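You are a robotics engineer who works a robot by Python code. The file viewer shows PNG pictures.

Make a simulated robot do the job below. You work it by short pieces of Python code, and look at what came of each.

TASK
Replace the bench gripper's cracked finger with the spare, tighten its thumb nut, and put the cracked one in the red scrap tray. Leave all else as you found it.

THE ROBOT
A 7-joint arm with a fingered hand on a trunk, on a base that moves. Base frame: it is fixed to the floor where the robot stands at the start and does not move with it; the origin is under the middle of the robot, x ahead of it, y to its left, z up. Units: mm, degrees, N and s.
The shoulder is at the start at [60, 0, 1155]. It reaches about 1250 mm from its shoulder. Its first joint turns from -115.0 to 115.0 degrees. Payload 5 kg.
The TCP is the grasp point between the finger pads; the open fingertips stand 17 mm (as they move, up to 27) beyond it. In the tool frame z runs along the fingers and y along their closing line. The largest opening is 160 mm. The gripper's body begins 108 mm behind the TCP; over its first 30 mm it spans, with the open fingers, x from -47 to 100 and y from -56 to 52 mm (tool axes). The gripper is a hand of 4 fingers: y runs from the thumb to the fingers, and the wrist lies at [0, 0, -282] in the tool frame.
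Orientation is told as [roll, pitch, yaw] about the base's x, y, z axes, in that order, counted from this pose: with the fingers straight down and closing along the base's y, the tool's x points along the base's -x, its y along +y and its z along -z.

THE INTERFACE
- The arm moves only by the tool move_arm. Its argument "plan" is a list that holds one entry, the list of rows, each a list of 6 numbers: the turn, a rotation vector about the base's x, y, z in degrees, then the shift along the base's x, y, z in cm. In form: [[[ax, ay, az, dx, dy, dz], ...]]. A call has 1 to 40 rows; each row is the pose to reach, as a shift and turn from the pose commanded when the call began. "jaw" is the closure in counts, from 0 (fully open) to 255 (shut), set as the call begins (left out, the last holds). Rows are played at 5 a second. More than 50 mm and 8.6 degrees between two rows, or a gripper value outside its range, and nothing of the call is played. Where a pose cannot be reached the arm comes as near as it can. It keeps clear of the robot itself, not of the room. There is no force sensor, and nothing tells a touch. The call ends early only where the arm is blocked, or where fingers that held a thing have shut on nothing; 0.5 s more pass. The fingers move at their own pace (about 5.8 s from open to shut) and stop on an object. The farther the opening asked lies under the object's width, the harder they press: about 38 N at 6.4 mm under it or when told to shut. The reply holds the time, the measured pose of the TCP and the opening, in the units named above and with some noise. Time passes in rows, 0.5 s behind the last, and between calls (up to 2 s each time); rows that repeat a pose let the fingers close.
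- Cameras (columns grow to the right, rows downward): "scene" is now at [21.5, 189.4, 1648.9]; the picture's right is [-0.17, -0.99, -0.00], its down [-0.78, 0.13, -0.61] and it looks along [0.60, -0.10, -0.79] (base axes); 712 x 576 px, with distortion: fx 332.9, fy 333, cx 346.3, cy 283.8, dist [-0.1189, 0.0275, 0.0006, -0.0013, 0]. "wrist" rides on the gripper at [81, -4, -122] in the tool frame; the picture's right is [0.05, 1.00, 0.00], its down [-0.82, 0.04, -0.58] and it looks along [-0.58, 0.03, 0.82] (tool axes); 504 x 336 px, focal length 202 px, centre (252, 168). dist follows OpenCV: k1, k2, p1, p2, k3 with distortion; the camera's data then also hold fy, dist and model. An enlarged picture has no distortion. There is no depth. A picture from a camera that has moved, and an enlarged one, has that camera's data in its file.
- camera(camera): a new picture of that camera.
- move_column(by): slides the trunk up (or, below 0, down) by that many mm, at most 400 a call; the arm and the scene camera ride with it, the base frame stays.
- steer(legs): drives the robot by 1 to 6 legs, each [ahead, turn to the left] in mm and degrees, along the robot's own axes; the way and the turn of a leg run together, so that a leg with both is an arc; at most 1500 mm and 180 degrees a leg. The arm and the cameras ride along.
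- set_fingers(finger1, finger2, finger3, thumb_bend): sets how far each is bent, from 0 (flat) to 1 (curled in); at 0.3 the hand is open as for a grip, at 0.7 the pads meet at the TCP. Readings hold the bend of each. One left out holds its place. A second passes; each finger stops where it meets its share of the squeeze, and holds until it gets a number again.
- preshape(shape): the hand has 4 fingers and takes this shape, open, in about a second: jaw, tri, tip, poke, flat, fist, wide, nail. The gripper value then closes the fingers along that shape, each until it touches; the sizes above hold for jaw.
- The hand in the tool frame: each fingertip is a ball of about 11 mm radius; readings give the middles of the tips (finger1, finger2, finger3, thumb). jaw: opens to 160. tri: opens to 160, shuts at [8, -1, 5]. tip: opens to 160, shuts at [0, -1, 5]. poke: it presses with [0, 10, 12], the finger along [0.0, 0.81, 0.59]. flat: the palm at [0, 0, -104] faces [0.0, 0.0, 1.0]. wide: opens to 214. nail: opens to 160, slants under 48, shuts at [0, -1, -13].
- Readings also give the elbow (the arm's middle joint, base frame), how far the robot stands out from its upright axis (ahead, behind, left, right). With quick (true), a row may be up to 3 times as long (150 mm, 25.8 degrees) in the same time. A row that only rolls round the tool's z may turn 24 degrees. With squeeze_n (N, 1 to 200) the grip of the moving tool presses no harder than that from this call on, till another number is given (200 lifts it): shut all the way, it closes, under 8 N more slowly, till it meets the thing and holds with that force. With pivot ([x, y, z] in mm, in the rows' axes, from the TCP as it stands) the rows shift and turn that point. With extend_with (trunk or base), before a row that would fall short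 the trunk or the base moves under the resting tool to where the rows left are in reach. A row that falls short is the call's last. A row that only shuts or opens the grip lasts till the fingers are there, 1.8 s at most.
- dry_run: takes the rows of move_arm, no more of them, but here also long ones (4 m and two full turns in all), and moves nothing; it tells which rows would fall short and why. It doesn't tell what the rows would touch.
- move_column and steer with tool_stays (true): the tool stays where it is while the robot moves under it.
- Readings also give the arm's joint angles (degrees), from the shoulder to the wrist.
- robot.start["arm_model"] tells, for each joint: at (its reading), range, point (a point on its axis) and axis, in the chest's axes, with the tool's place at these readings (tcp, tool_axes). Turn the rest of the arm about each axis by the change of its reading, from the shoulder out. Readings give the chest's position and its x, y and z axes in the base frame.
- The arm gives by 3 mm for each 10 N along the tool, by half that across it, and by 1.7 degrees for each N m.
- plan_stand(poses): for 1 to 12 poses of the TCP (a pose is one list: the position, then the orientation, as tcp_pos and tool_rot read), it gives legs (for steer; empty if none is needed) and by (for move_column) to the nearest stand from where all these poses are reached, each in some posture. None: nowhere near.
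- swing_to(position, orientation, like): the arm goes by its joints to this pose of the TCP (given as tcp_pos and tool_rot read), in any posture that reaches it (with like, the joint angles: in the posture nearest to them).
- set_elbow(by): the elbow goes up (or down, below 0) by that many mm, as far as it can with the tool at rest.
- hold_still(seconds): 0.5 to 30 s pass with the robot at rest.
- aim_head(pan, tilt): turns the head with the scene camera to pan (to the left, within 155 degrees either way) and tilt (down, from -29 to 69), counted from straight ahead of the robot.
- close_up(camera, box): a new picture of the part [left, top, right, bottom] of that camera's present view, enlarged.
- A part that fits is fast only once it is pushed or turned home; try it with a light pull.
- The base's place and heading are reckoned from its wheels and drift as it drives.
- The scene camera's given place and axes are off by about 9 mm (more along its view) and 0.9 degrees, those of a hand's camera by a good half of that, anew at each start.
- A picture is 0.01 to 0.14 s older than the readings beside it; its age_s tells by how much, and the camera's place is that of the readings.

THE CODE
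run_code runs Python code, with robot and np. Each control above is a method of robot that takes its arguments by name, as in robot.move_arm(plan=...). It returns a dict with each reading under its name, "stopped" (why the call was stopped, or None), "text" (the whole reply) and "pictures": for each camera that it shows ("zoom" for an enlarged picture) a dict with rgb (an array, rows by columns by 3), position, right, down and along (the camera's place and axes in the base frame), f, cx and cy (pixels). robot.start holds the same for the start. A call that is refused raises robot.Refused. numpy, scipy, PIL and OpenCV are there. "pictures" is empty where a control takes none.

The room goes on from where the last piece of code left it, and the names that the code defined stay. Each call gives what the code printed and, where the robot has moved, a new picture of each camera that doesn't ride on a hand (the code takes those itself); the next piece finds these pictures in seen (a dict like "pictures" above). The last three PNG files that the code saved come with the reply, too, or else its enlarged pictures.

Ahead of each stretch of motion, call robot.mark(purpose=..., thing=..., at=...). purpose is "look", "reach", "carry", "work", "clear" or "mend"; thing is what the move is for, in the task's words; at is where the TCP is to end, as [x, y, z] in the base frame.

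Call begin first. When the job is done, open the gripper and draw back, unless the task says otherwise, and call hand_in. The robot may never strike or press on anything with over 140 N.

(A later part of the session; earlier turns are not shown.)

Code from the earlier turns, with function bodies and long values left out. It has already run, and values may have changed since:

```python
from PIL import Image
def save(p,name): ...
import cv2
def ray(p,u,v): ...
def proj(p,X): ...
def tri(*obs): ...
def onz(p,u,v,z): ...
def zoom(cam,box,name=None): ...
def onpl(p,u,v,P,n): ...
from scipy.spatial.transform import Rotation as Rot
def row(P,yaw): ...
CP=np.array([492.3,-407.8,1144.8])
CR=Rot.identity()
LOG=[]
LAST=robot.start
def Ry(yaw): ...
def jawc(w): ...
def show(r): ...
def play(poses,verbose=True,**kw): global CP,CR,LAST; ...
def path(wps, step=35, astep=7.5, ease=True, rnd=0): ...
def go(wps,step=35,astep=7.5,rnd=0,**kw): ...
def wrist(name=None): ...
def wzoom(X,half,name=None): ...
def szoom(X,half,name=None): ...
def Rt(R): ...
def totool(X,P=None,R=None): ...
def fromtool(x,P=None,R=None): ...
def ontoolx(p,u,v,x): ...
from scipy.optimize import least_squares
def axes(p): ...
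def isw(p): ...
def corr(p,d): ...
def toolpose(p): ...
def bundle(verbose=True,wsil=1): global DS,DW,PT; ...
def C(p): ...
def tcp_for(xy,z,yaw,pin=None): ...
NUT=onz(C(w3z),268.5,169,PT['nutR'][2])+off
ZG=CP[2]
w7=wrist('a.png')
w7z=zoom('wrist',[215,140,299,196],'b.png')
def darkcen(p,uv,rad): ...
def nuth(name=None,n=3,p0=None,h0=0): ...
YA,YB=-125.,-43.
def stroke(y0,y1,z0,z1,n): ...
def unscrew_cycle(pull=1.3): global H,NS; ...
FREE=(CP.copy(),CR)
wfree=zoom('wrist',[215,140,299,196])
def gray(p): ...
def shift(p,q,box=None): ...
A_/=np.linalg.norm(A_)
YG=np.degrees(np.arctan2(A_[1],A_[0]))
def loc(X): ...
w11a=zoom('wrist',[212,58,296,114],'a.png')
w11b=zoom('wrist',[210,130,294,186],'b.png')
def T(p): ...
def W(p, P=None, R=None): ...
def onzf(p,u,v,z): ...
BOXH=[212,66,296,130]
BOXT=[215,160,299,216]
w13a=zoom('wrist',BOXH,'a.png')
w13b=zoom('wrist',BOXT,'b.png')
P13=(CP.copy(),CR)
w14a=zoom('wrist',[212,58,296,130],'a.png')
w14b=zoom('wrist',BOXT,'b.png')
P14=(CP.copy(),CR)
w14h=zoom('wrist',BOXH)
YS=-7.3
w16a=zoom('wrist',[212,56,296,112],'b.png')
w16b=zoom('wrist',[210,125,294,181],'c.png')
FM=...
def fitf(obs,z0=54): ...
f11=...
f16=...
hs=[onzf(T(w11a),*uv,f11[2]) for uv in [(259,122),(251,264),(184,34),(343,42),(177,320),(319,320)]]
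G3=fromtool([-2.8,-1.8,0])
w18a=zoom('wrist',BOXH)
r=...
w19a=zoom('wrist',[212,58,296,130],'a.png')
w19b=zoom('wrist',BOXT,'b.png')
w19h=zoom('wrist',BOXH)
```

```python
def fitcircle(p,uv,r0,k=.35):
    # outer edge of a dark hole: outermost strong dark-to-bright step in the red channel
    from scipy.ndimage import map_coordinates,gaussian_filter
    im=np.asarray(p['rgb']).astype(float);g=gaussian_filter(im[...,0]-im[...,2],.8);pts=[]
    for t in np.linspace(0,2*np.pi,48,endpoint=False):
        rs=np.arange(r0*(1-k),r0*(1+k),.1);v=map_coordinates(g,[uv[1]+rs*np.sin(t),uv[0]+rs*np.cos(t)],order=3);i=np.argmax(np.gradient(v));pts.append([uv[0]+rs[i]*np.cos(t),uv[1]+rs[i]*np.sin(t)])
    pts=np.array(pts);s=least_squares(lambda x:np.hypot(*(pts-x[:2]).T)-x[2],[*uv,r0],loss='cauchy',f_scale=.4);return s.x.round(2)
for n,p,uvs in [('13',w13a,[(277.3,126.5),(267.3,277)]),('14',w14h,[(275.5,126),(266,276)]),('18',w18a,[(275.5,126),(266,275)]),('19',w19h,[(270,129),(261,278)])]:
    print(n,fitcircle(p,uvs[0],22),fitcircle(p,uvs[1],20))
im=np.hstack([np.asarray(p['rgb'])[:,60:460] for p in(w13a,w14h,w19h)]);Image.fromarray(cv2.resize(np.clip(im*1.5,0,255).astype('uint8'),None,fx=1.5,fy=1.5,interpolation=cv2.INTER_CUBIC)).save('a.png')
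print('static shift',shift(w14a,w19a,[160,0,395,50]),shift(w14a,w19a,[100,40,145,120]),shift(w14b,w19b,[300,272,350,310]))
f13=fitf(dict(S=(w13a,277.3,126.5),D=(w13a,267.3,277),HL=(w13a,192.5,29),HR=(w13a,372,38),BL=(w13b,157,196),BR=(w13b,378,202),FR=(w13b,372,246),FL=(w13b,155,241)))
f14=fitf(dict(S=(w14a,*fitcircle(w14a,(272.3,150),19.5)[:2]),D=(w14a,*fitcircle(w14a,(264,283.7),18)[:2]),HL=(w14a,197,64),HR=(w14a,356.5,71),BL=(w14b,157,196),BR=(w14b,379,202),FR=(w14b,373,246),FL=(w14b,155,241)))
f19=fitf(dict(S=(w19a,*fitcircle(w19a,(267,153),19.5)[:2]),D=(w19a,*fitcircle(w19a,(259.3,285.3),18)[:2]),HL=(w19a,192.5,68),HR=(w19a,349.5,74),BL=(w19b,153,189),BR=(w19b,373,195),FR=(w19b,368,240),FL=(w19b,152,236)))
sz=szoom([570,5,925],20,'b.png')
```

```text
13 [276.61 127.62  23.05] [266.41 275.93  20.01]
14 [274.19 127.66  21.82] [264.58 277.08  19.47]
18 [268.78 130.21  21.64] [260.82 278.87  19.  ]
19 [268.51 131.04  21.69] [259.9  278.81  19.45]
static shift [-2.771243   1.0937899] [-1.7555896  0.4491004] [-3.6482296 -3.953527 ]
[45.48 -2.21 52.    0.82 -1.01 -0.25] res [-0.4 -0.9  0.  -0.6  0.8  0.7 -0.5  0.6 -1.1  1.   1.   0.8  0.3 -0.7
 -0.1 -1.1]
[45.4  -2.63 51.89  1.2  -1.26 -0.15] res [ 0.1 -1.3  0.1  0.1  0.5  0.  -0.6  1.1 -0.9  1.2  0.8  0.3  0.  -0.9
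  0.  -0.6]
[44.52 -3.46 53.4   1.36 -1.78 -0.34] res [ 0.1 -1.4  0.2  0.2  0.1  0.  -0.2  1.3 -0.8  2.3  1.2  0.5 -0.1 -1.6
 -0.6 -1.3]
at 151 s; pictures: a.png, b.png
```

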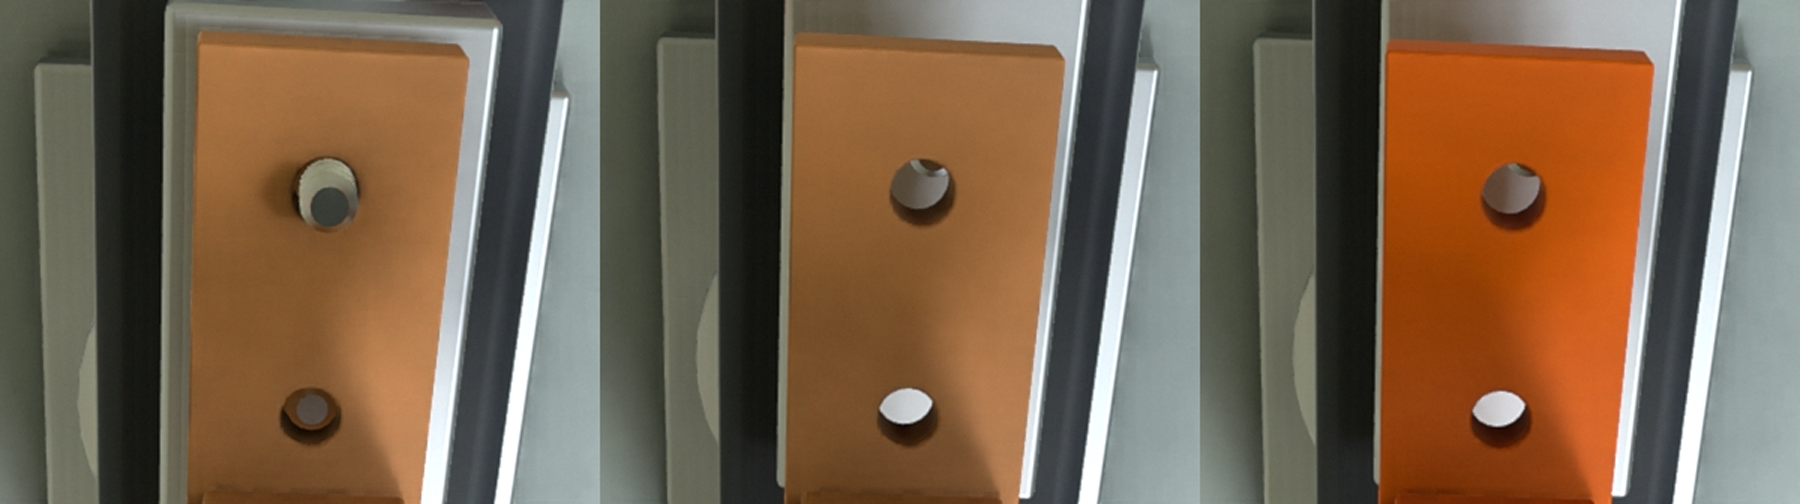

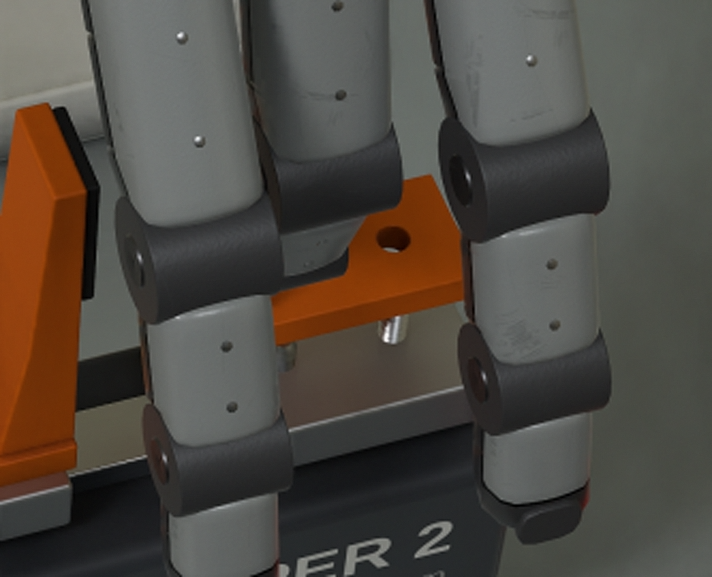

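```python
st13=onzf(T(w13a),279.5,138,43.2);st14=onzf(T(w14h),278.7,102.5,64.5);st19=onzf(T(w19h),274.7,106,66.5)
h13=onzf(T(w13a),276.6,127.6,52);h14=onzf(T(w14h),274.2,127.7,52);h19=onzf(T(w19h),268.5,131,53.3)
print(st13-h13,st14-h14,st19-h19)
d=(st19-h19)-(st13-h13)*.5;d[2]=0;print(d)
assert np.linalg.norm(d)<1.6
p0=CP+Rt(CR)@d
robot.mark(purpose='carry',thing='spare finger',at=[p0[0],p0[1],971])
r=play([([p0[0],p0[1],z],CR) for z in(991.5,989,986.5,984,981.5)])
w20h=zoom('wrist',BOXH,'a.png');w20b=zoom('wrist',BOXT,'b.png');sz=szoom([570,5,925],20,'c.png')
```

```text
[ 0.60600579  0.15068771 -8.8       ] [ 1.12174269  1.01051344 12.5       ] [ 0.95427058  1.28476452 13.2       ]
[0.65126768 1.20942066 0.        ]
stopped None | t 152.4 | tcp [565.2, 49.1, 979.9] [0.3, 0.2, 97.8] | cmd [566.12  48.52 981.5 ] [ 0.  0. 98.] | w 21.9 | tips [[29.7, 95.1, 4.0], [-0.2, 19.1, 4.7], [-29.9, 94.4, 5.4], [-0.4, -22.0, 3.5]] | bend [0.27, 0.66, 0.27, 0.64] | q [51.7, 44.1, 74.0, 125.1, -54.3, 55.5, -132.7] | chest [0.0, 0.6, 1154.4]
at 152 s; pictures: scene, a.png, b.png, c.png
```

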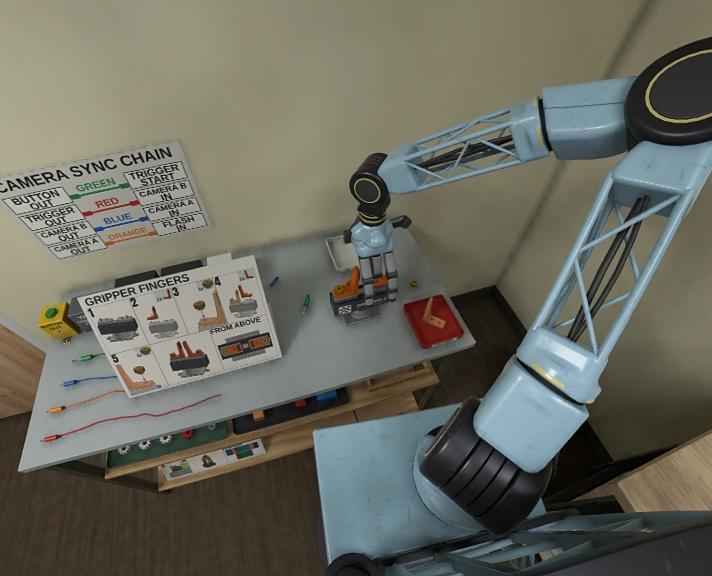

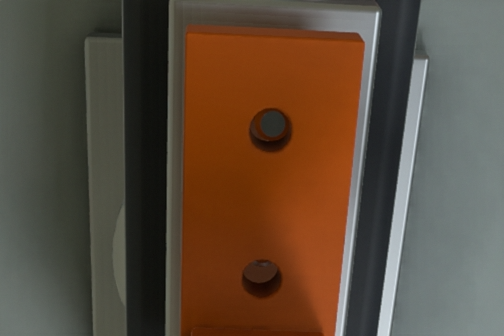

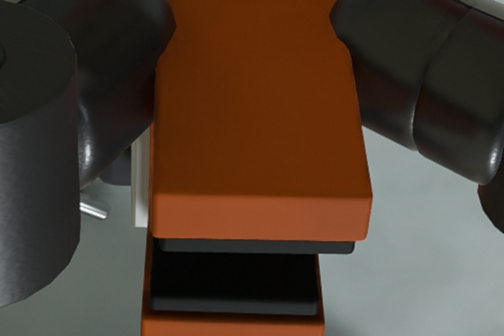

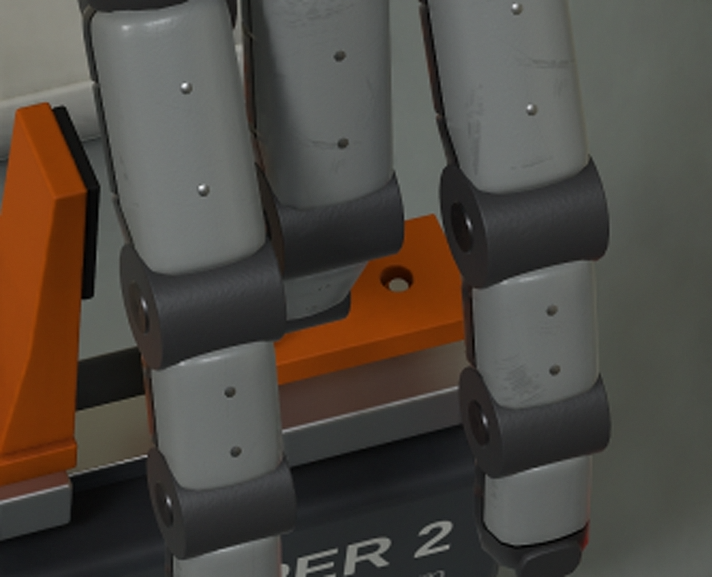

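```python
p0=CP+Rt(CR)@np.array([.2,.2,0])
robot.mark(purpose='work',thing='spare finger (press home)',at=[p0[0],p0[1],968.5])
r=play([([p0[0],p0[1],z],CR) for z in(979,976,973,970.5,968.5)])
w21h=zoom('wrist',BOXH,'a.png');w21b=zoom('wrist',BOXT,'b.png');s21=szoom([565,30,950],35,'c.png')
```

```text
stopped None | t 153.6 | tcp [564.5, 47.6, 971.3] [0.1, 0.2, 97.9] | cmd [565.95  48.29 968.5 ] [ 0.  0. 98.] | w 21.9 | tips [[29.7, 95.1, 4.0], [-0.2, 19.1, 4.7], [-29.9, 94.4, 5.4], [-0.4, -22.0, 3.5]] | bend [0.27, 0.67, 0.27, 0.64] | q [50.9, 44.7, 72.6, 125.5, -55.6, 54.5, -132.0] | chest [-0.2, 0.7, 1154.5]
at 154 s; pictures: scene, a.png, b.png, c.png
```

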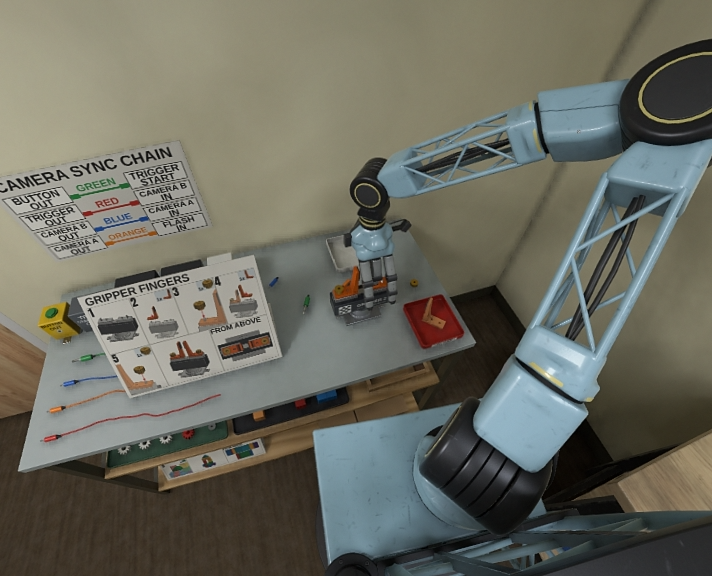

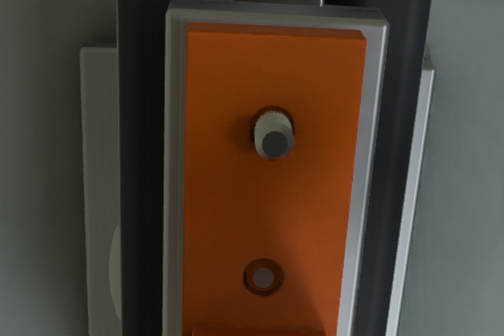

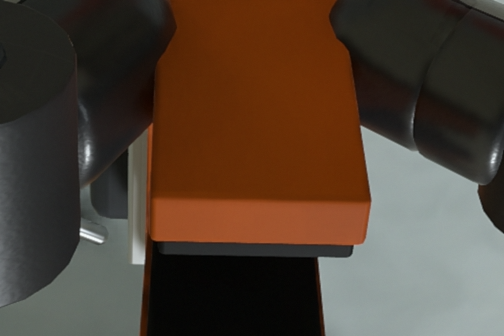

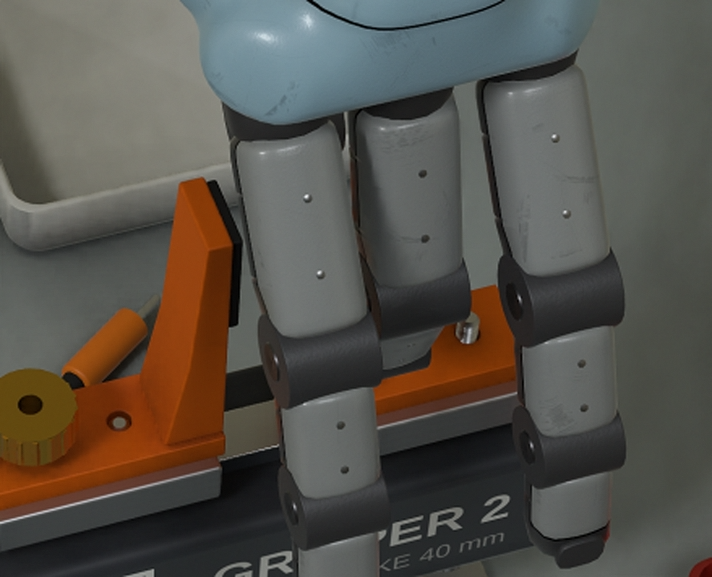

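```python
p0=CP.copy()
robot.mark(purpose='clear',thing='spare finger',at=(p0+[0,0,58]).tolist())
r=play([(p0,CR),(p0+[0,0,6],CR),(p0+[0,0,30],CR),(p0+[0,0,58],CR)],jaw=jawc(38),verbose=False)
w22=zoom('wrist',[212,58,296,114])
robot.mark(purpose='reach',thing='thumb nut',at=[630,-125,819])
ps=path([([612,-70,1035],35),([630,-120,975],-12),([630,-125,865],-43),([630,-125,838],-43)],step=35,astep=8.3,rnd=1.5);print(len(ps))
r=play(ps)
w23=zoom('wrist',[215,128,299,184],'a.png');s23=zoom('scene',[345,255,405,305],'b.png');sn=szoom([628,-124,817],25,'c.png')
print(toolpose(w23)[0])
```

```text
19
stopped None | t 160.3 | tcp [630.8, -125.5, 837.0] [-0.2, 0.0, -43.1] | cmd [ 630. -125.  838.] [  0.   0. -43.] | w 36.9 | tips [[29.7, 125.1, -15.3], [0.0, 29.7, 6.6], [-30.0, 124.0, -13.7], [-0.1, -30.8, 4.0]] | bend [0.01, 0.6, 0.02, 0.61] | q [36.6, 43.2, 30.3, 115.7, -40.9, 32.2, -24.2] | chest [-0.1, 0.7, 1154.4]
[ 628.53447957 -124.99796012  836.37343342]
at 160 s; pictures: scene, a.png, b.png, c.png
```

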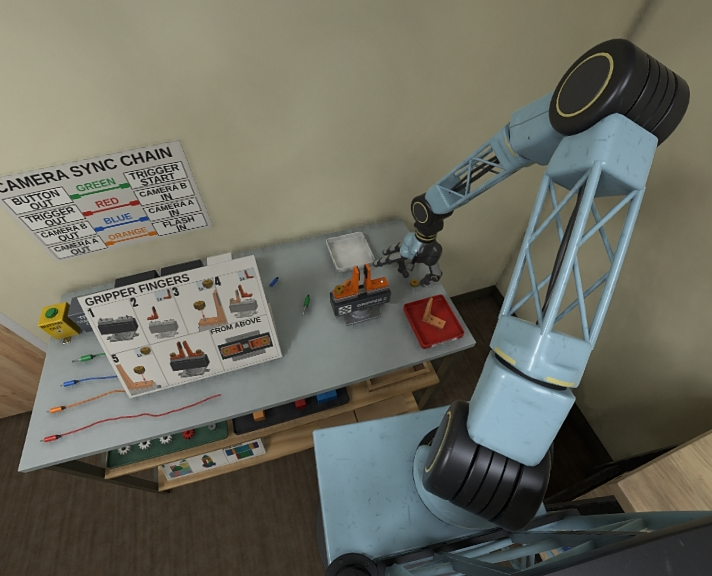

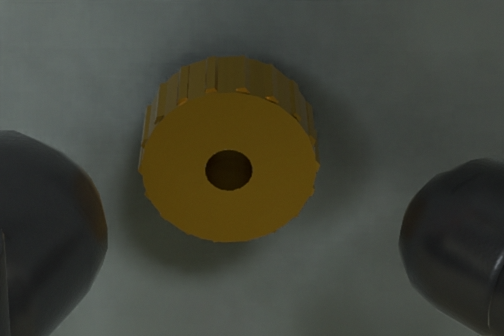

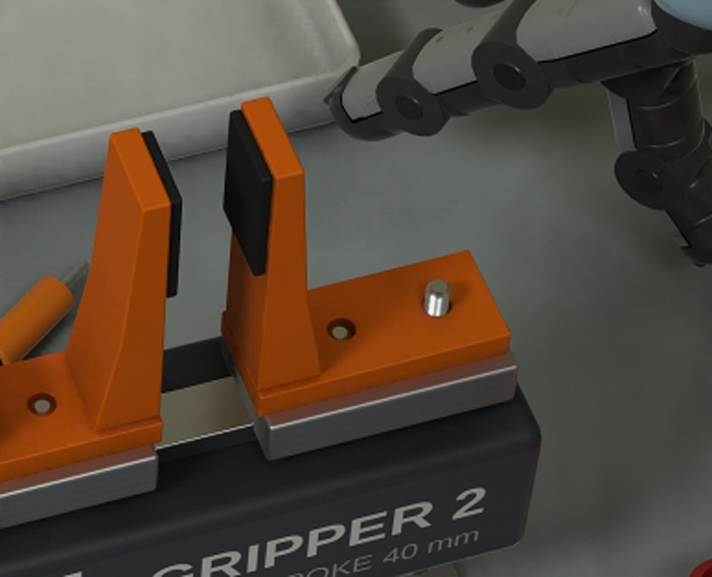

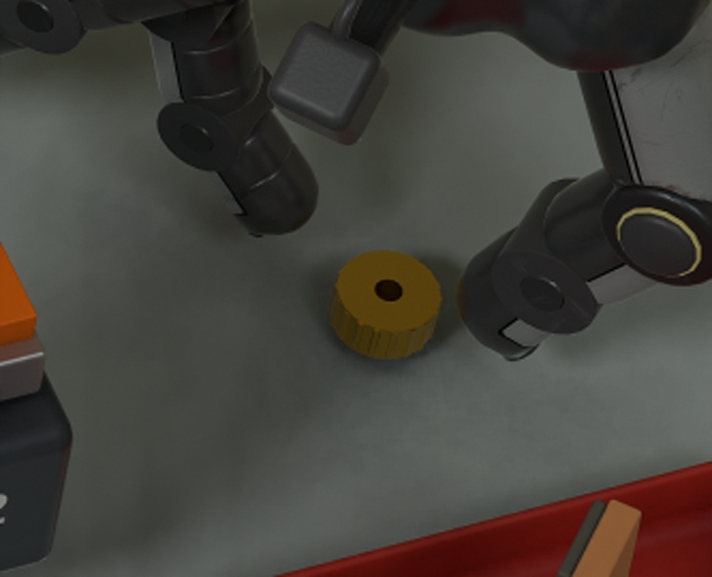

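```python
ZN=2.0
nref=onzf(T(wfree),*darkcen(wfree,(254,181),40),ZN);nnow=onzf(T(w23),*darkcen(w23,(229,170),36),ZN+19.5);print(nref,nnow)
d=nnow-nref;d[2]=0;assert np.linalg.norm(d)<5
p0=CP+Rt(CR)@d
robot.mark(purpose='reach',thing='thumb nut',at=[p0[0],p0[1],818.8])
r=play([([p0[0],p0[1],z],CR) for z in(831,823,818.8)])
w24=zoom('wrist',[215,140,299,196],'a.png')
n2=onzf(T(w24),*darkcen(w24,(254,181),40),ZN);print(n2)
if np.linalg.norm(n2-nref)<1.2:
    r=play([(CP.copy(),CR)],jaw=jawc(19),squeeze_n=15)
    w25=zoom('wrist',[215,140,299,196],'b.png');print(onzf(T(w25),*darkcen(w25,(254,181),40),ZN))
```

```text
[-1.26587375 -1.44174976  2.        ] [-0.93008683 -4.55493691 21.5       ]
stopped None | t 161.2 | tcp [627.2, -127.2, 818.4] [-0.3, -0.1, -43.0] | cmd [ 627.63 -127.05  818.8 ] [  0.   0. -43.] | w 37.4 | tips [[29.7, 125.1, -15.3], [-0.2, 29.5, 6.1], [-30.0, 124.0, -13.7], [-0.1, -30.8, 4.0]] | bend [0.01, 0.6, 0.02, 0.61] | q [35.6, 44.6, 28.5, 115.8, -42.2, 30.3, -23.2] | chest [-0.1, 0.6, 1154.4]
[-1.3708532 -1.4625647  2.       ]
stopped None | t 162.5 | tcp [627.1, -127.6, 817.9] [-0.3, -0.1, -43.0] | cmd [ 627.63 -127.05  818.8 ] [  0.   0. -43.] | w 22.6 | tips [[29.9, 113.7, -6.8], [0.2, 19.1, 5.5], [-30.2, 113.6, -7.0], [0.1, -22.8, 3.3]] | bend [0.11, 0.66, 0.11, 0.65] | q [35.5, 44.6, 28.4, 115.8, -42.3, 30.3, -23.2] | chest [0.0, 0.5, 1154.4]
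[-2.08789096 -1.49339765  2.        ]
at 163 s; pictures: scene, a.png, b.png
```

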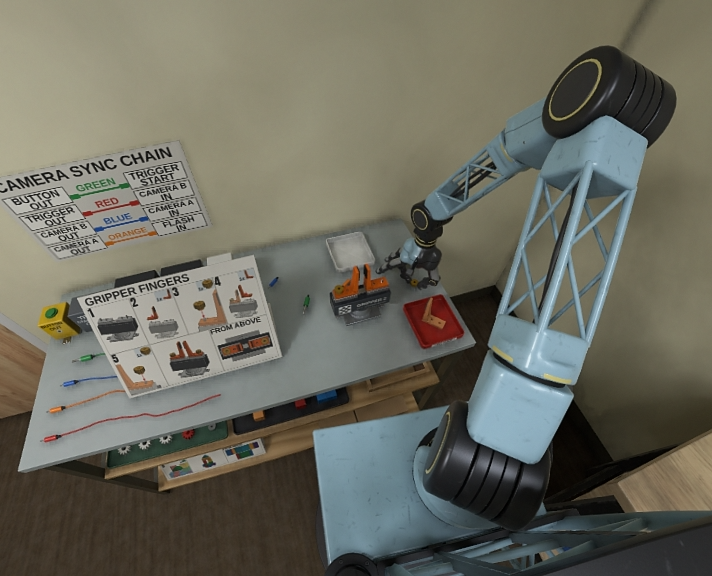

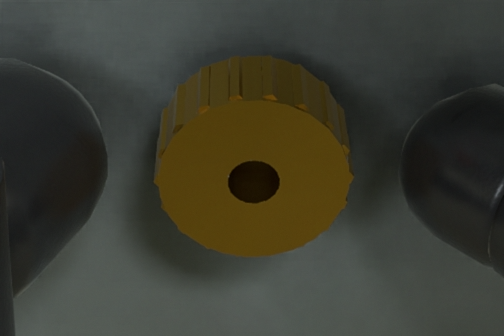

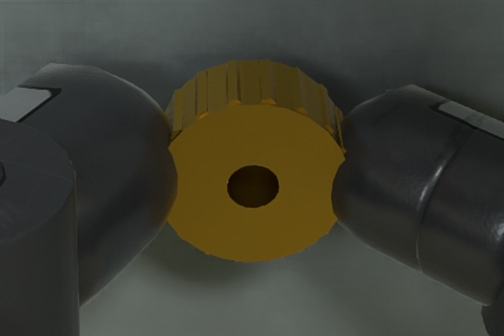

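```python
p0=FREE[0];q0=CP.copy()
robot.mark(purpose='carry',thing='thumb nut',at=p0.tolist())
poses=[q0+[0,0,6],q0+[0,0,22],q0+[0,1,48],[627,-122,898],[621,-109,927],p0+[35,-85,9],p0+[18,-52,20],p0+[6,-22,21],p0+[1,-5,16],p0+[0,0,10],p0+[0,0,6]]
r=play([(np.array(p,float),CR) for p in poses])
w26=zoom('wrist',[215,140,299,196],'a.png');w26b=zoom('wrist',[215,115,323,187],'b.png');s26=zoom('scene',[345,255,405,305],'c.png');print(nuth(n=1,h0=12))
```

```text
stopped None | t 165.2 | tcp [571.8, 2.3, 947.6] [0.0, -0.1, -43.0] | cmd [573.12   3.64 947.56] [  0.   0. -43.] | w 22.6 | tips [[30.5, 94.0, 5.0], [0.2, 19.1, 5.5], [-30.2, 95.0, 4.9], [0.1, -22.8, 3.3]] | bend [0.27, 0.66, 0.27, 0.65] | q [33.4, 28.2, 40.0, 125.6, -31.0, 36.2, -18.1] | chest [0.0, 0.6, 1155.0]
[13.14  0.21]
at 165 s; pictures: scene, a.png, b.png, c.png
```

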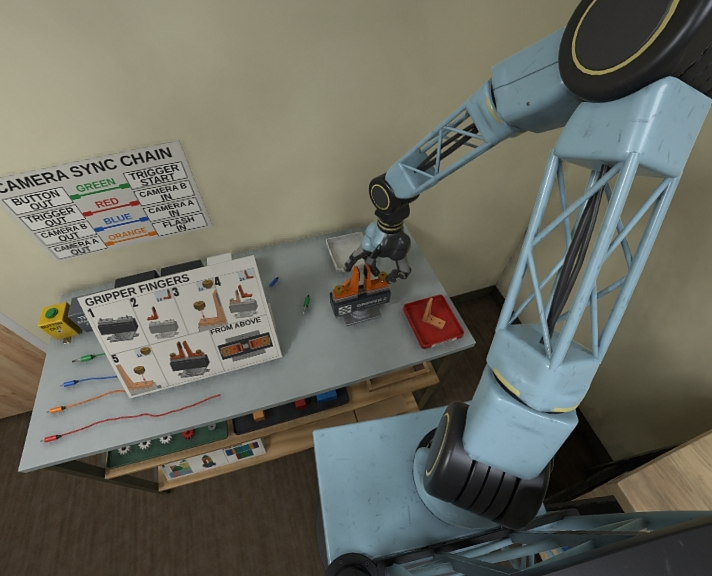

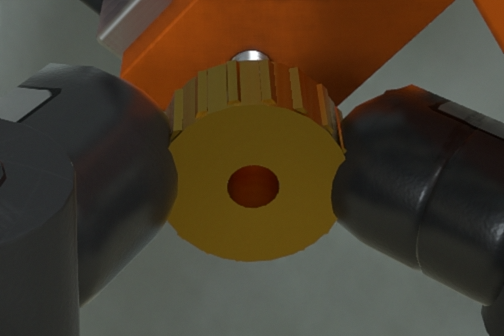

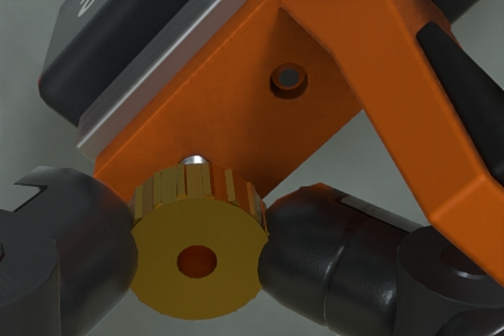

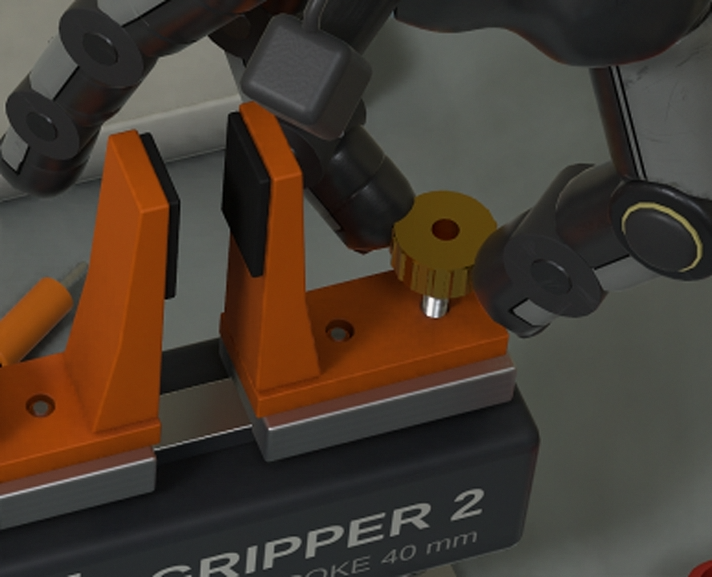

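```python
for zn in (1.0,2.0):
    n=onzf(T(w26),*darkcen(w26,(254,186),40),zn)
    for Hh in(12.2,13.3):
        s=onzf(T(w26),250.7,49.5,zn+17.7+Hh);D=onzf(T(w26b),289,81,zn+17.7+Hh)
        print(zn,Hh,'stud-nut',(s-[3.2,0,0]-n).round(2),'by dowel',(D-24.8*(Rt(CR).T@A_)-n).round(2))
n=onzf(T(w7),*proj(T(w7),onzf(T(w7z),*darkcen(w7z,(254,180),40),2))[0],2)
print('ref',(onzf(T(w7),278.3,137.3,19.9)-24.8*(Rt(Ry(-44)).T@A_)-n).round(2))
```

```text
1.0 12.2 stud-nut [-0.09  0.15 29.9 ] by dowel [-0.33  0.25 29.9 ]
1.0 13.3 stud-nut [-0.7   0.21 31.  ] by dowel [-0.82  0.42 31.  ]
2.0 12.2 stud-nut [ 0.06  0.13 29.9 ] by dowel [-0.07  0.34 29.9 ]
2.0 13.3 stud-nut [-0.54  0.2  31.  ] by dowel [-0.57  0.51 31.  ]
ref [-0.09  0.38 17.9 ]
at 165 s; pictures: none, as the robot has not moved
```

```python
p0=CP+Rt(CR)@np.array([-.3,.1,0])
robot.mark(purpose='carry',thing='thumb nut',at=[p0[0],p0[1],938.8])
r=play([([p0[0],p0[1],z],CR) for z in(945.5,943,940.5,938.8)])
w27=zoom('wrist',[215,140,299,196],'a.png');s27=zoom('scene',[345,255,405,305],'c.png');print(nuth(n=1,h0=5))
```

```text
stopped None | t 166.3 | tcp [572.4, 2.3, 938.9] [0.0, 0.0, -43.0] | cmd [573.4   3.5 938.8] [  0.   0. -43.] | w 22.3 | tips [[30.5, 94.0, 5.0], [0.2, 19.1, 5.5], [-30.2, 95.0, 4.9], [0.1, -22.8, 3.3]] | bend [0.27, 0.66, 0.27, 0.64] | q [32.6, 29.0, 39.0, 125.7, -32.0, 35.3, -17.3] | chest [0.1, 0.5, 1155.1]
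[4.79 0.23]
at 166 s; pictures: scene, a.png, c.png
```

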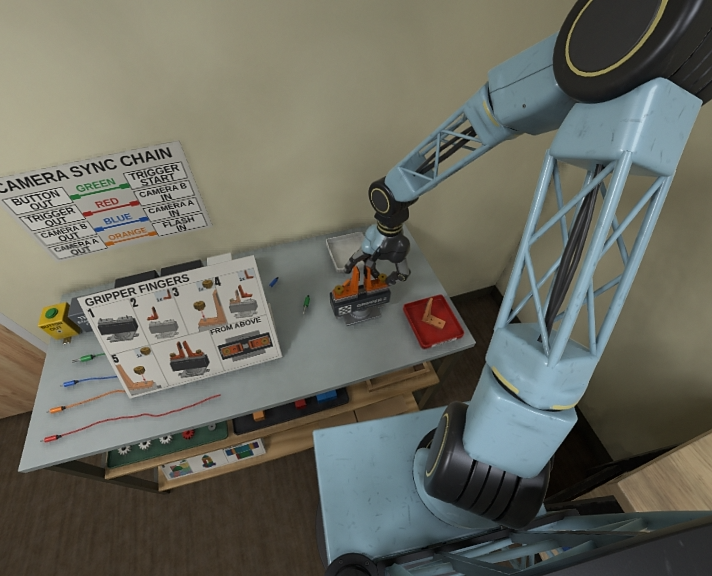

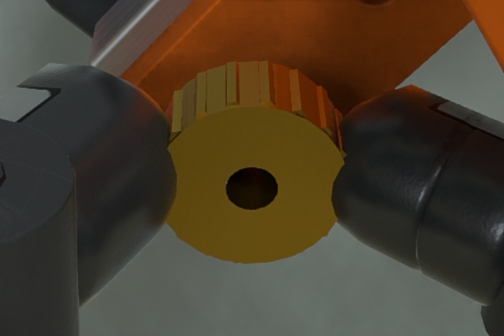

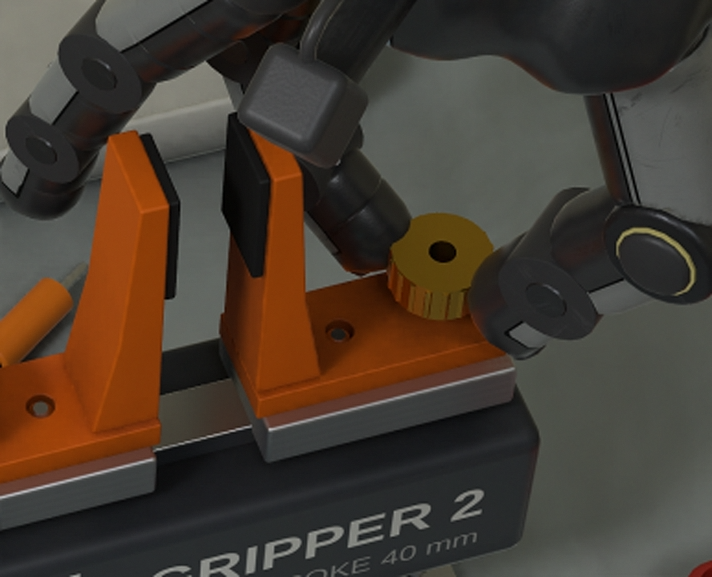

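```python
H=4.96;NT=0;HIST2=[]
def back_and_measure():
    global H,NT
    z=ZG+max(H-.23,0)-.2
    r=play([(CP.copy(),CR)]+stroke(CR.as_euler('xyz',degrees=True)[2],YB,CP[2],z,5),jaw=jawc(33),verbose=False)
    h=nuth(n=1,h0=H);NT+=1;dh=h[0]+.17-H;H=h[0]+.17;HIST2.append((NT,H))
    print(NT,'t',r['t'],'H',round(H,2),'dh',round(dh,2),'lat',h[1],'| end of stroke',LOG[-2][2]['grip_width'],LOG[-2][2]['tcp_pos'],LOG[-2][2]['tool_rot'])
    return (not r['stopped']) and -.48<dh<-.03 and abs(h[1]-.2)<.15
def screw_cycle():
    z=CP[2]
    robot.mark(purpose='work',thing='thumb nut (screw on)',at=tcp_for(NUT,z-.4,YA).tolist())
    r=play([(CP.copy(),CR)]+stroke(YB,YA,z,z-.6,5),jaw=jawc(19),squeeze_n=15,verbose=False)
    if r['stopped']: return False
    return back_and_measure()
robot.mark(purpose='work',thing='thumb nut (screw on)',at=tcp_for(NUT,938,YA).tolist())
r=play(stroke(YB,YA,938.6,938.0,8))
zoom('wrist',[215,140,299,196],'a.png')
if back_and_measure(): screw_cycle()
zoom('wrist',[215,140,299,196],'b.png');nuth('c.png',1,h0=H)
```

```text
stopped None | t 168.3 | tcp [572.7, 2.0, 939.6] [0.1, 0.1, -125.2] | cmd [573.28   2.07 938.  ] [   0.    0. -125.] | w 22.3 | tips [[30.5, 94.0, 5.0], [0.2, 19.1, 5.5], [-30.2, 95.0, 4.9], [0.1, -22.8, 3.3]] | bend [0.27, 0.66, 0.27, 0.65] | q [15.4, 24.7, 18.1, 125.7, -14.1, 31.3, 48.3] | chest [-0.1, 0.8, 1154.8]
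1 t 170.7 H 4.78 dh -0.18 lat 0.2 | end of stroke 22.3 [572.7, 2.0, 939.6] [0.1, 0.1, -125.2]
2 t 175.3 H 4.51 dh -0.27 lat 0.21 | end of stroke 20.4 [573.1, 1.9, 937.8] [0.0, 0.2, -125.1]
at 175 s; pictures: scene, a.png, b.png, c.png
```

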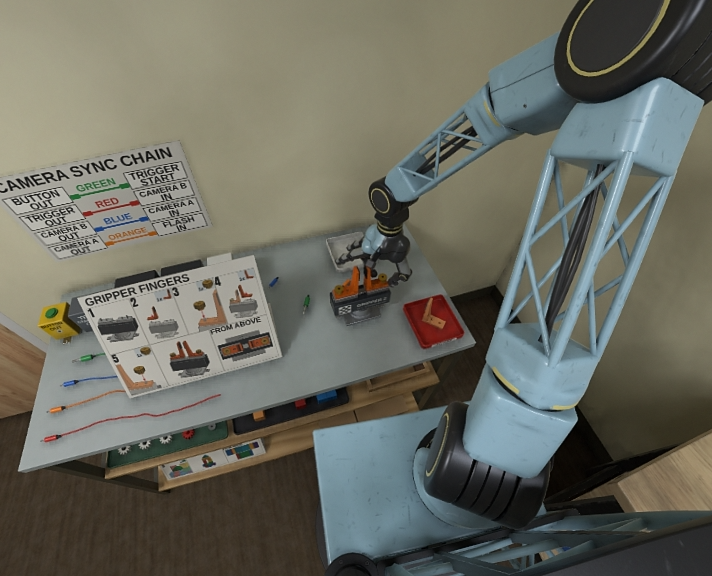

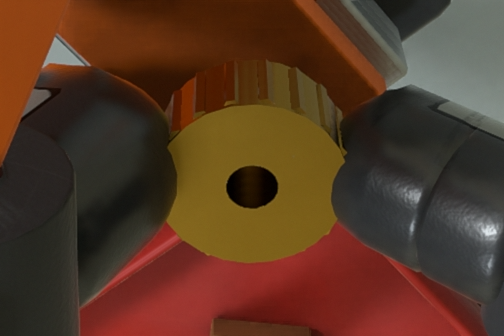

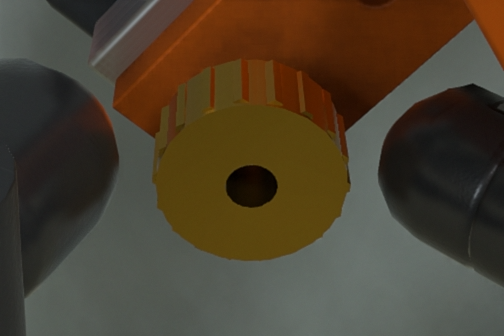

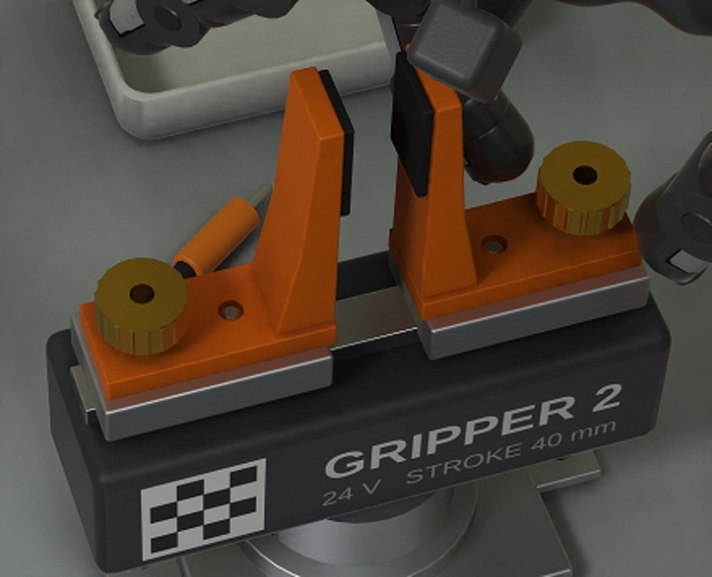

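```python
while H>0.36 and NT<22:
    if not screw_cycle(): break
zoom('wrist',[215,140,299,196],'b.png');nuth('c.png',1,h0=H)
```

```text
3 t 180.3 H 4.35 dh -0.16 lat 0.21 | end of stroke 21.0 [574.0, 2.3, 939.1] [-0.1, 0.2, -125.2]
4 t 185.3 H 4.07 dh -0.28 lat 0.22 | end of stroke 21.0 [573.6, 3.2, 937.6] [0.2, -0.2, -125.6]
5 t 190.3 H 3.84 dh -0.23 lat 0.21 | end of stroke 21.8 [572.6, 2.8, 938.5] [-0.1, 0.3, -125.1]
6 t 195.0 H 3.56 dh -0.28 lat 0.23 | end of stroke 21.0 [573.0, 2.5, 937.3] [0.3, 0.1, -125.6]
7 t 200.0 H 3.39 dh -0.17 lat 0.22 | end of stroke 21.6 [572.2, 2.5, 937.4] [0.0, 0.1, -125.5]
8 t 204.6 H 3.17 dh -0.22 lat 0.24 | end of stroke 20.2 [572.4, 2.0, 937.8] [-0.2, -0.2, -125.5]
9 t 209.3 H 2.9 dh -0.27 lat 0.22 | end of stroke 21.4 [572.9, 2.2, 937.4] [0.0, 0.2, -125.6]
10 t 214.3 H 2.68 dh -0.22 lat 0.23 | end of stroke 22.6 [573.1, 2.9, 936.7] [0.0, 0.3, -125.2]
11 t 219.1 H 2.52 dh -0.16 lat 0.22 | end of stroke 22.2 [572.4, 2.7, 936.9] [-0.1, 0.4, -125.5]
12 t 223.6 H 2.25 dh -0.27 lat 0.22 | end of stroke 21.6 [573.6, 2.7, 935.1] [-0.1, 0.1, -125.5]
13 t 228.3 H 2.1 dh -0.15 lat 0.2 | end of stroke 22.1 [572.0, 2.3, 936.2] [-0.1, 0.2, -125.3]
14 t 233.1 H 1.8 dh -0.3 lat 0.22 | end of stroke 23.9 [572.3, 1.8, 935.6] [-0.2, 0.0, -125.4]
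15 t 237.8 H 1.59 dh -0.21 lat 0.22 | end of stroke 22.0 [572.2, 1.7, 936.3] [-0.1, 0.2, -125.5]
16 t 242.7 H 1.38 dh -0.21 lat 0.22 | end of stroke 20.9 [572.6, 3.1, 934.8] [0.0, 0.1, -125.2]
17 t 247.7 H 1.11 dh -0.27 lat 0.24 | end of stroke 20.3 [572.8, 2.2, 935.8] [0.1, 0.0, -125.4]
18 t 252.5 H 0.93 dh -0.18 lat 0.2 | end of stroke 21.8 [572.3, 2.6, 934.4] [-0.1, 0.1, -125.2]
19 t 257.3 H 0.72 dh -0.21 lat 0.18 | end of stroke 22.7 [572.5, 3.1, 936.0] [-0.2, -0.1, -125.4]
20 t 262.1 H 0.46 dh -0.26 lat 0.21 | end of stroke 20.3 [573.4, 2.9, 935.3] [-0.2, 0.2, -125.1]
21 t 266.8 H 0.24 dh -0.22 lat 0.21 | end of stroke 21.0 [573.3, 2.9, 935.0] [0.0, 0.2, -125.3]
at 267 s; pictures: scene, b.png, c.png
```

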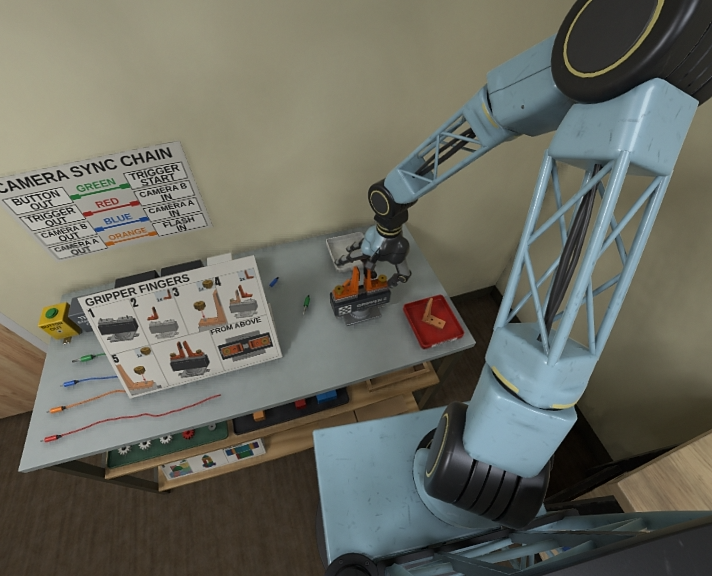

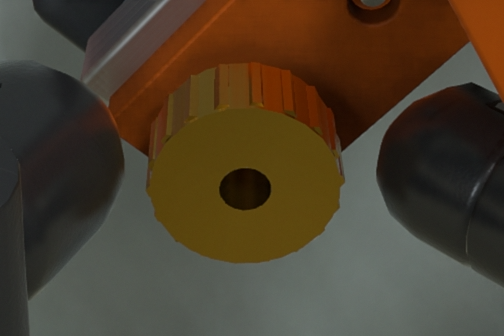

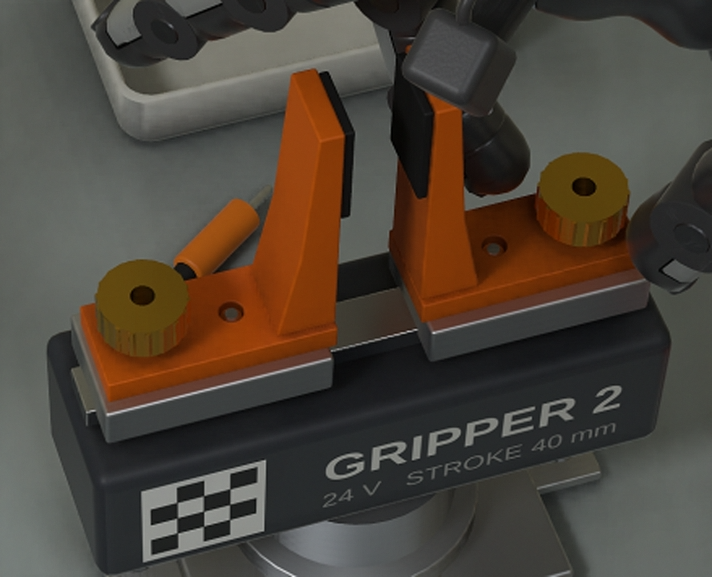

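```python
KN=[]
def knurl(tag=''):
    from scipy.ndimage import map_coordinates
    p=zoom('wrist',[229,147,285,185]);q=T(p);c=onzf(q,*darkcen(p,proj(q,[-1.5,-1.5,2])[0],60),1.5)
    th=np.radians(np.arange(-60,60,.125));zs=np.arange(-2,9,.1)
    X=np.stack(np.broadcast_arrays(c[0]+12.7*np.cos(th)[None],c[1]+12.7*np.sin(th)[None],c[2]+zs[::-1,None]),-1).reshape(-1,3);uv=proj(q,X)
    im=np.stack([map_coordinates(np.asarray(p['rgb'])[...,k].astype(float),[uv[:,1],uv[:,0]],order=1) for k in range(3)],-1).reshape(len(zs),len(th),3)
    im=np.ascontiguousarray(np.clip(im*1.7,0,255).astype('uint8'));cv2.putText(im,'%s yaw %.1f'%(tag,LAST['tool_rot'][2]),(5,18),0,.6,(255,255,255),1)
    for a in range(0,960,80): im[-6:,a]=255
    KN.append(im);Image.fromarray(np.vstack(KN[-7:])).save('k.png');print(tag,c.round(2));return p
robot.mark(purpose='work',thing='thumb nut (tighten)',at=tcp_for(NUT,ZG-.3,YA).tolist())
r=play([(CP.copy(),CR)],jaw=jawc(14),squeeze_n=32);knurl('grip')
z=CP[2]
r=play(stroke(YB,-100,z,z-.15,7));knurl()
r=play(stroke(-100,YA,z-.15,z-.2,3));save(knurl(),'a.png')
```

```text
stopped None | t 268.3 | tcp [572.3, 4.0, 933.9] [0.2, -0.2, -43.0] | cmd [573.12   3.64 935.27] [  0.   0. -43.] | w 21.5 | tips [[29.7, 110.2, -2.7], [-0.6, 17.5, 5.3], [-29.6, 110.5, -3.1], [0.5, -22.2, 2.7]] | bend [0.15, 0.67, 0.14, 0.64] | q [32.4, 29.5, 38.8, 126.0, -32.8, 34.5, -16.5] | chest [0.6, -0.3, 1156.0]
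grip [-3.08 -1.85  1.5 ]
stopped None | t 270.2 | tcp [573.0, 1.7, 933.6] [0.0, 0.1, -100.4] | cmd [573.48   2.55 935.12] [   0.    0. -100.] | w 21.7 | tips [[29.8, 95.1, 4.7], [0.0, 19.8, 6.0], [-29.3, 94.9, 4.6], [0.5, -22.2, 2.7]] | bend [0.27, 0.66, 0.27, 0.64] | q [20.9, 26.2, 24.8, 125.8, -20.5, 31.7, 29.6] | chest [0.6, -0.0, 1155.6]
 [-3.84 -1.18  1.5 ]
stopped None | t 271.1 | tcp [573.3, 1.4, 933.6] [0.0, 0.1, -124.8] | cmd [573.28   2.07 935.07] [   0.    0. -125.] | w 21.7 | tips [[29.8, 95.1, 4.7], [-0.2, 17.8, 5.0], [-29.3, 94.9, 4.6], [0.5, -22.2, 2.7]] | bend [0.27, 0.67, 0.27, 0.64] | q [15.4, 25.2, 18.1, 125.7, -14.8, 30.9, 48.8] | chest [0.8, -0.0, 1155.6]
 [-2.34 -1.81  1.5 ]
at 271 s; pictures: scene, k.png, a.png
```

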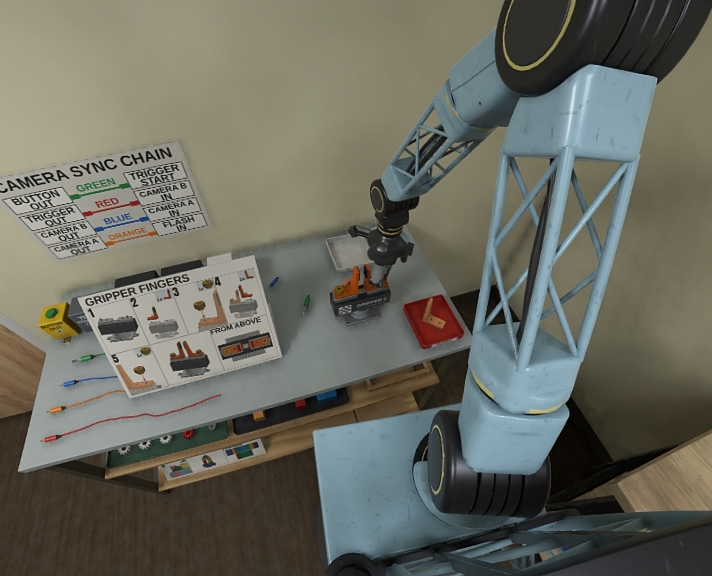

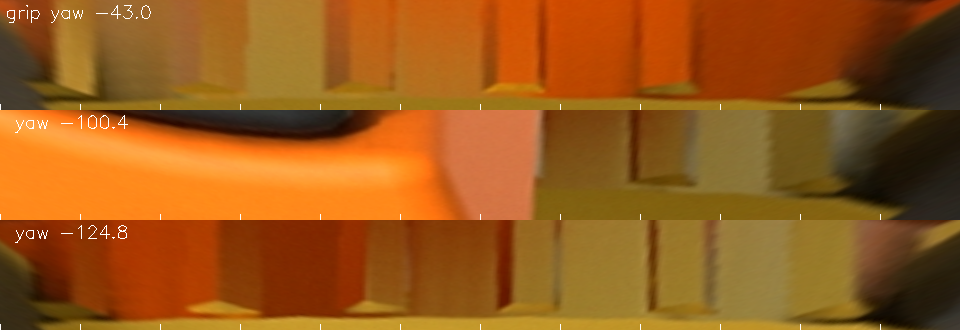

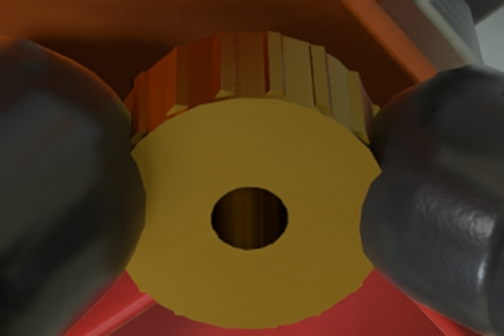

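```python
robot.mark(purpose='work',thing='thumb nut (tighten)',at=tcp_for(NUT,ZG,-60).tolist())
ZG+=.6
back_and_measure()
r=play([(CP.copy(),CR)],jaw=jawc(14),squeeze_n=36);knurl('grip')
z=CP[2]
r=play(stroke(YB,-57,z,z,3));save(knurl(),'a.png')
```

```text
22 t 273.8 H 0.02 dh -0.22 lat 0.2 | end of stroke 21.7 [573.3, 1.4, 933.6] [0.0, 0.1, -124.8]
stopped None | t 275.3 | tcp [570.5, 4.9, 933.2] [0.0, 0.1, -43.2] | cmd [573.12   3.64 935.65] [  0.   0. -43.] | w 20.8 | tips [[29.4, 108.1, -2.4], [0.7, 19.0, 5.2], [-29.8, 109.1, -2.7], [-0.6, -20.9, 3.0]] | bend [0.16, 0.66, 0.15, 0.65] | q [31.9, 29.3, 38.2, 125.9, -32.1, 34.6, -17.0] | chest [0.5, -0.2, 1155.6]
grip [-4.17 -1.39  1.5 ]
stopped None | t 276.4 | tcp [571.2, 4.2, 934.0] [0.0, 0.0, -56.8] | cmd [573.3    3.41 935.65] [  0.   0. -57.] | w 20.8 | tips [[29.9, 93.7, 3.7], [0.7, 19.0, 5.2], [-30.3, 97.4, 3.3], [-0.6, -20.9, 3.0]] | bend [0.27, 0.66, 0.25, 0.65] | q [29.1, 28.3, 34.7, 125.9, -28.8, 33.6, -6.4] | chest [0.6, -0.0, 1155.6]
 [-3.69 -1.44  1.5 ]
at 276 s; pictures: scene, k.png, a.png
```

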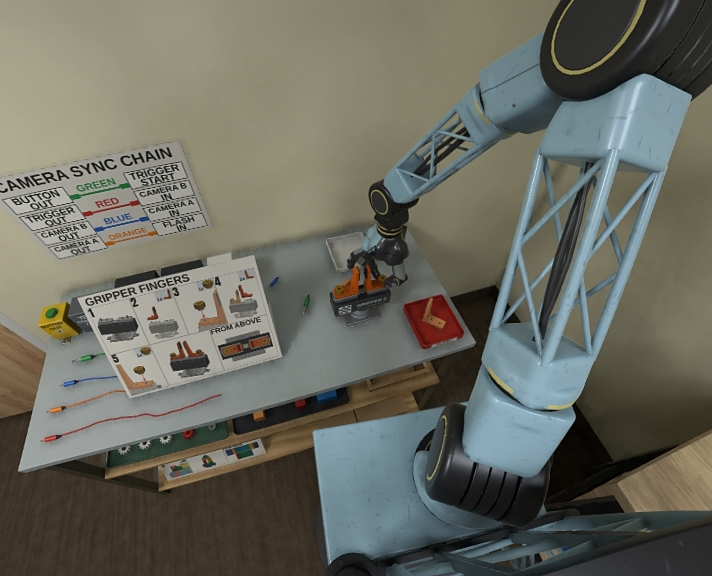

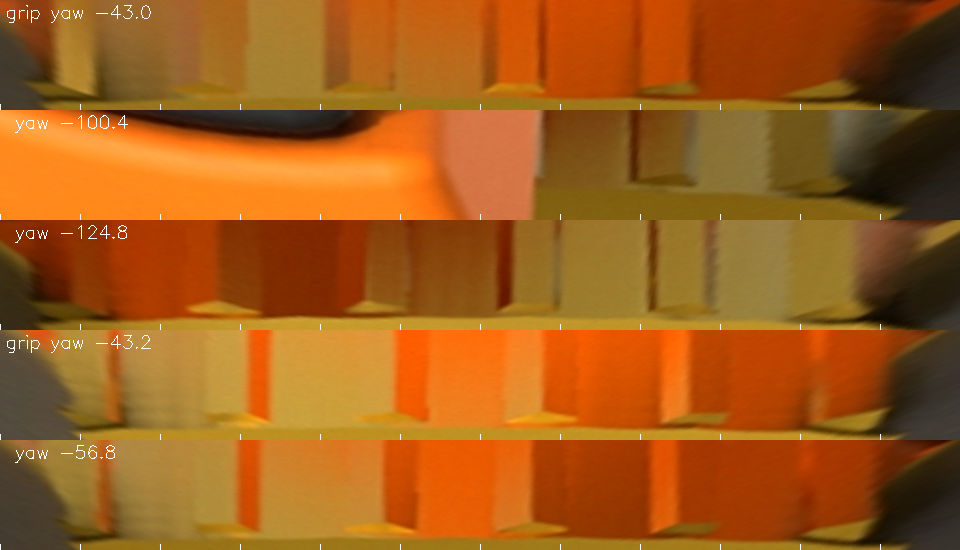

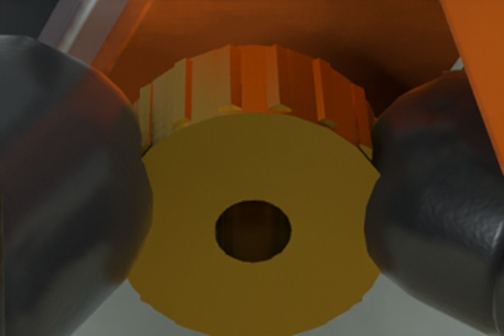

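```python
r=play(stroke(-57,-70,z,z,3));save(knurl(),'a.png')
```

```text
stopped None | t 277.3 | tcp [571.6, 4.6, 934.0] [0.1, 0.2, -69.7] | cmd [573.43   3.17 935.65] [  0.   0. -70.] | w 20.8 | tips [[29.9, 93.7, 3.7], [0.7, 19.0, 5.2], [-30.6, 94.3, 3.7], [-0.6, -20.9, 3.0]] | bend [0.27, 0.66, 0.27, 0.65] | q [26.7, 27.6, 31.9, 125.9, -26.4, 32.9, 4.4] | chest [0.7, 0.1, 1155.6]
 [-3.72 -1.5   1.5 ]
at 277 s; pictures: scene, k.png, a.png
```

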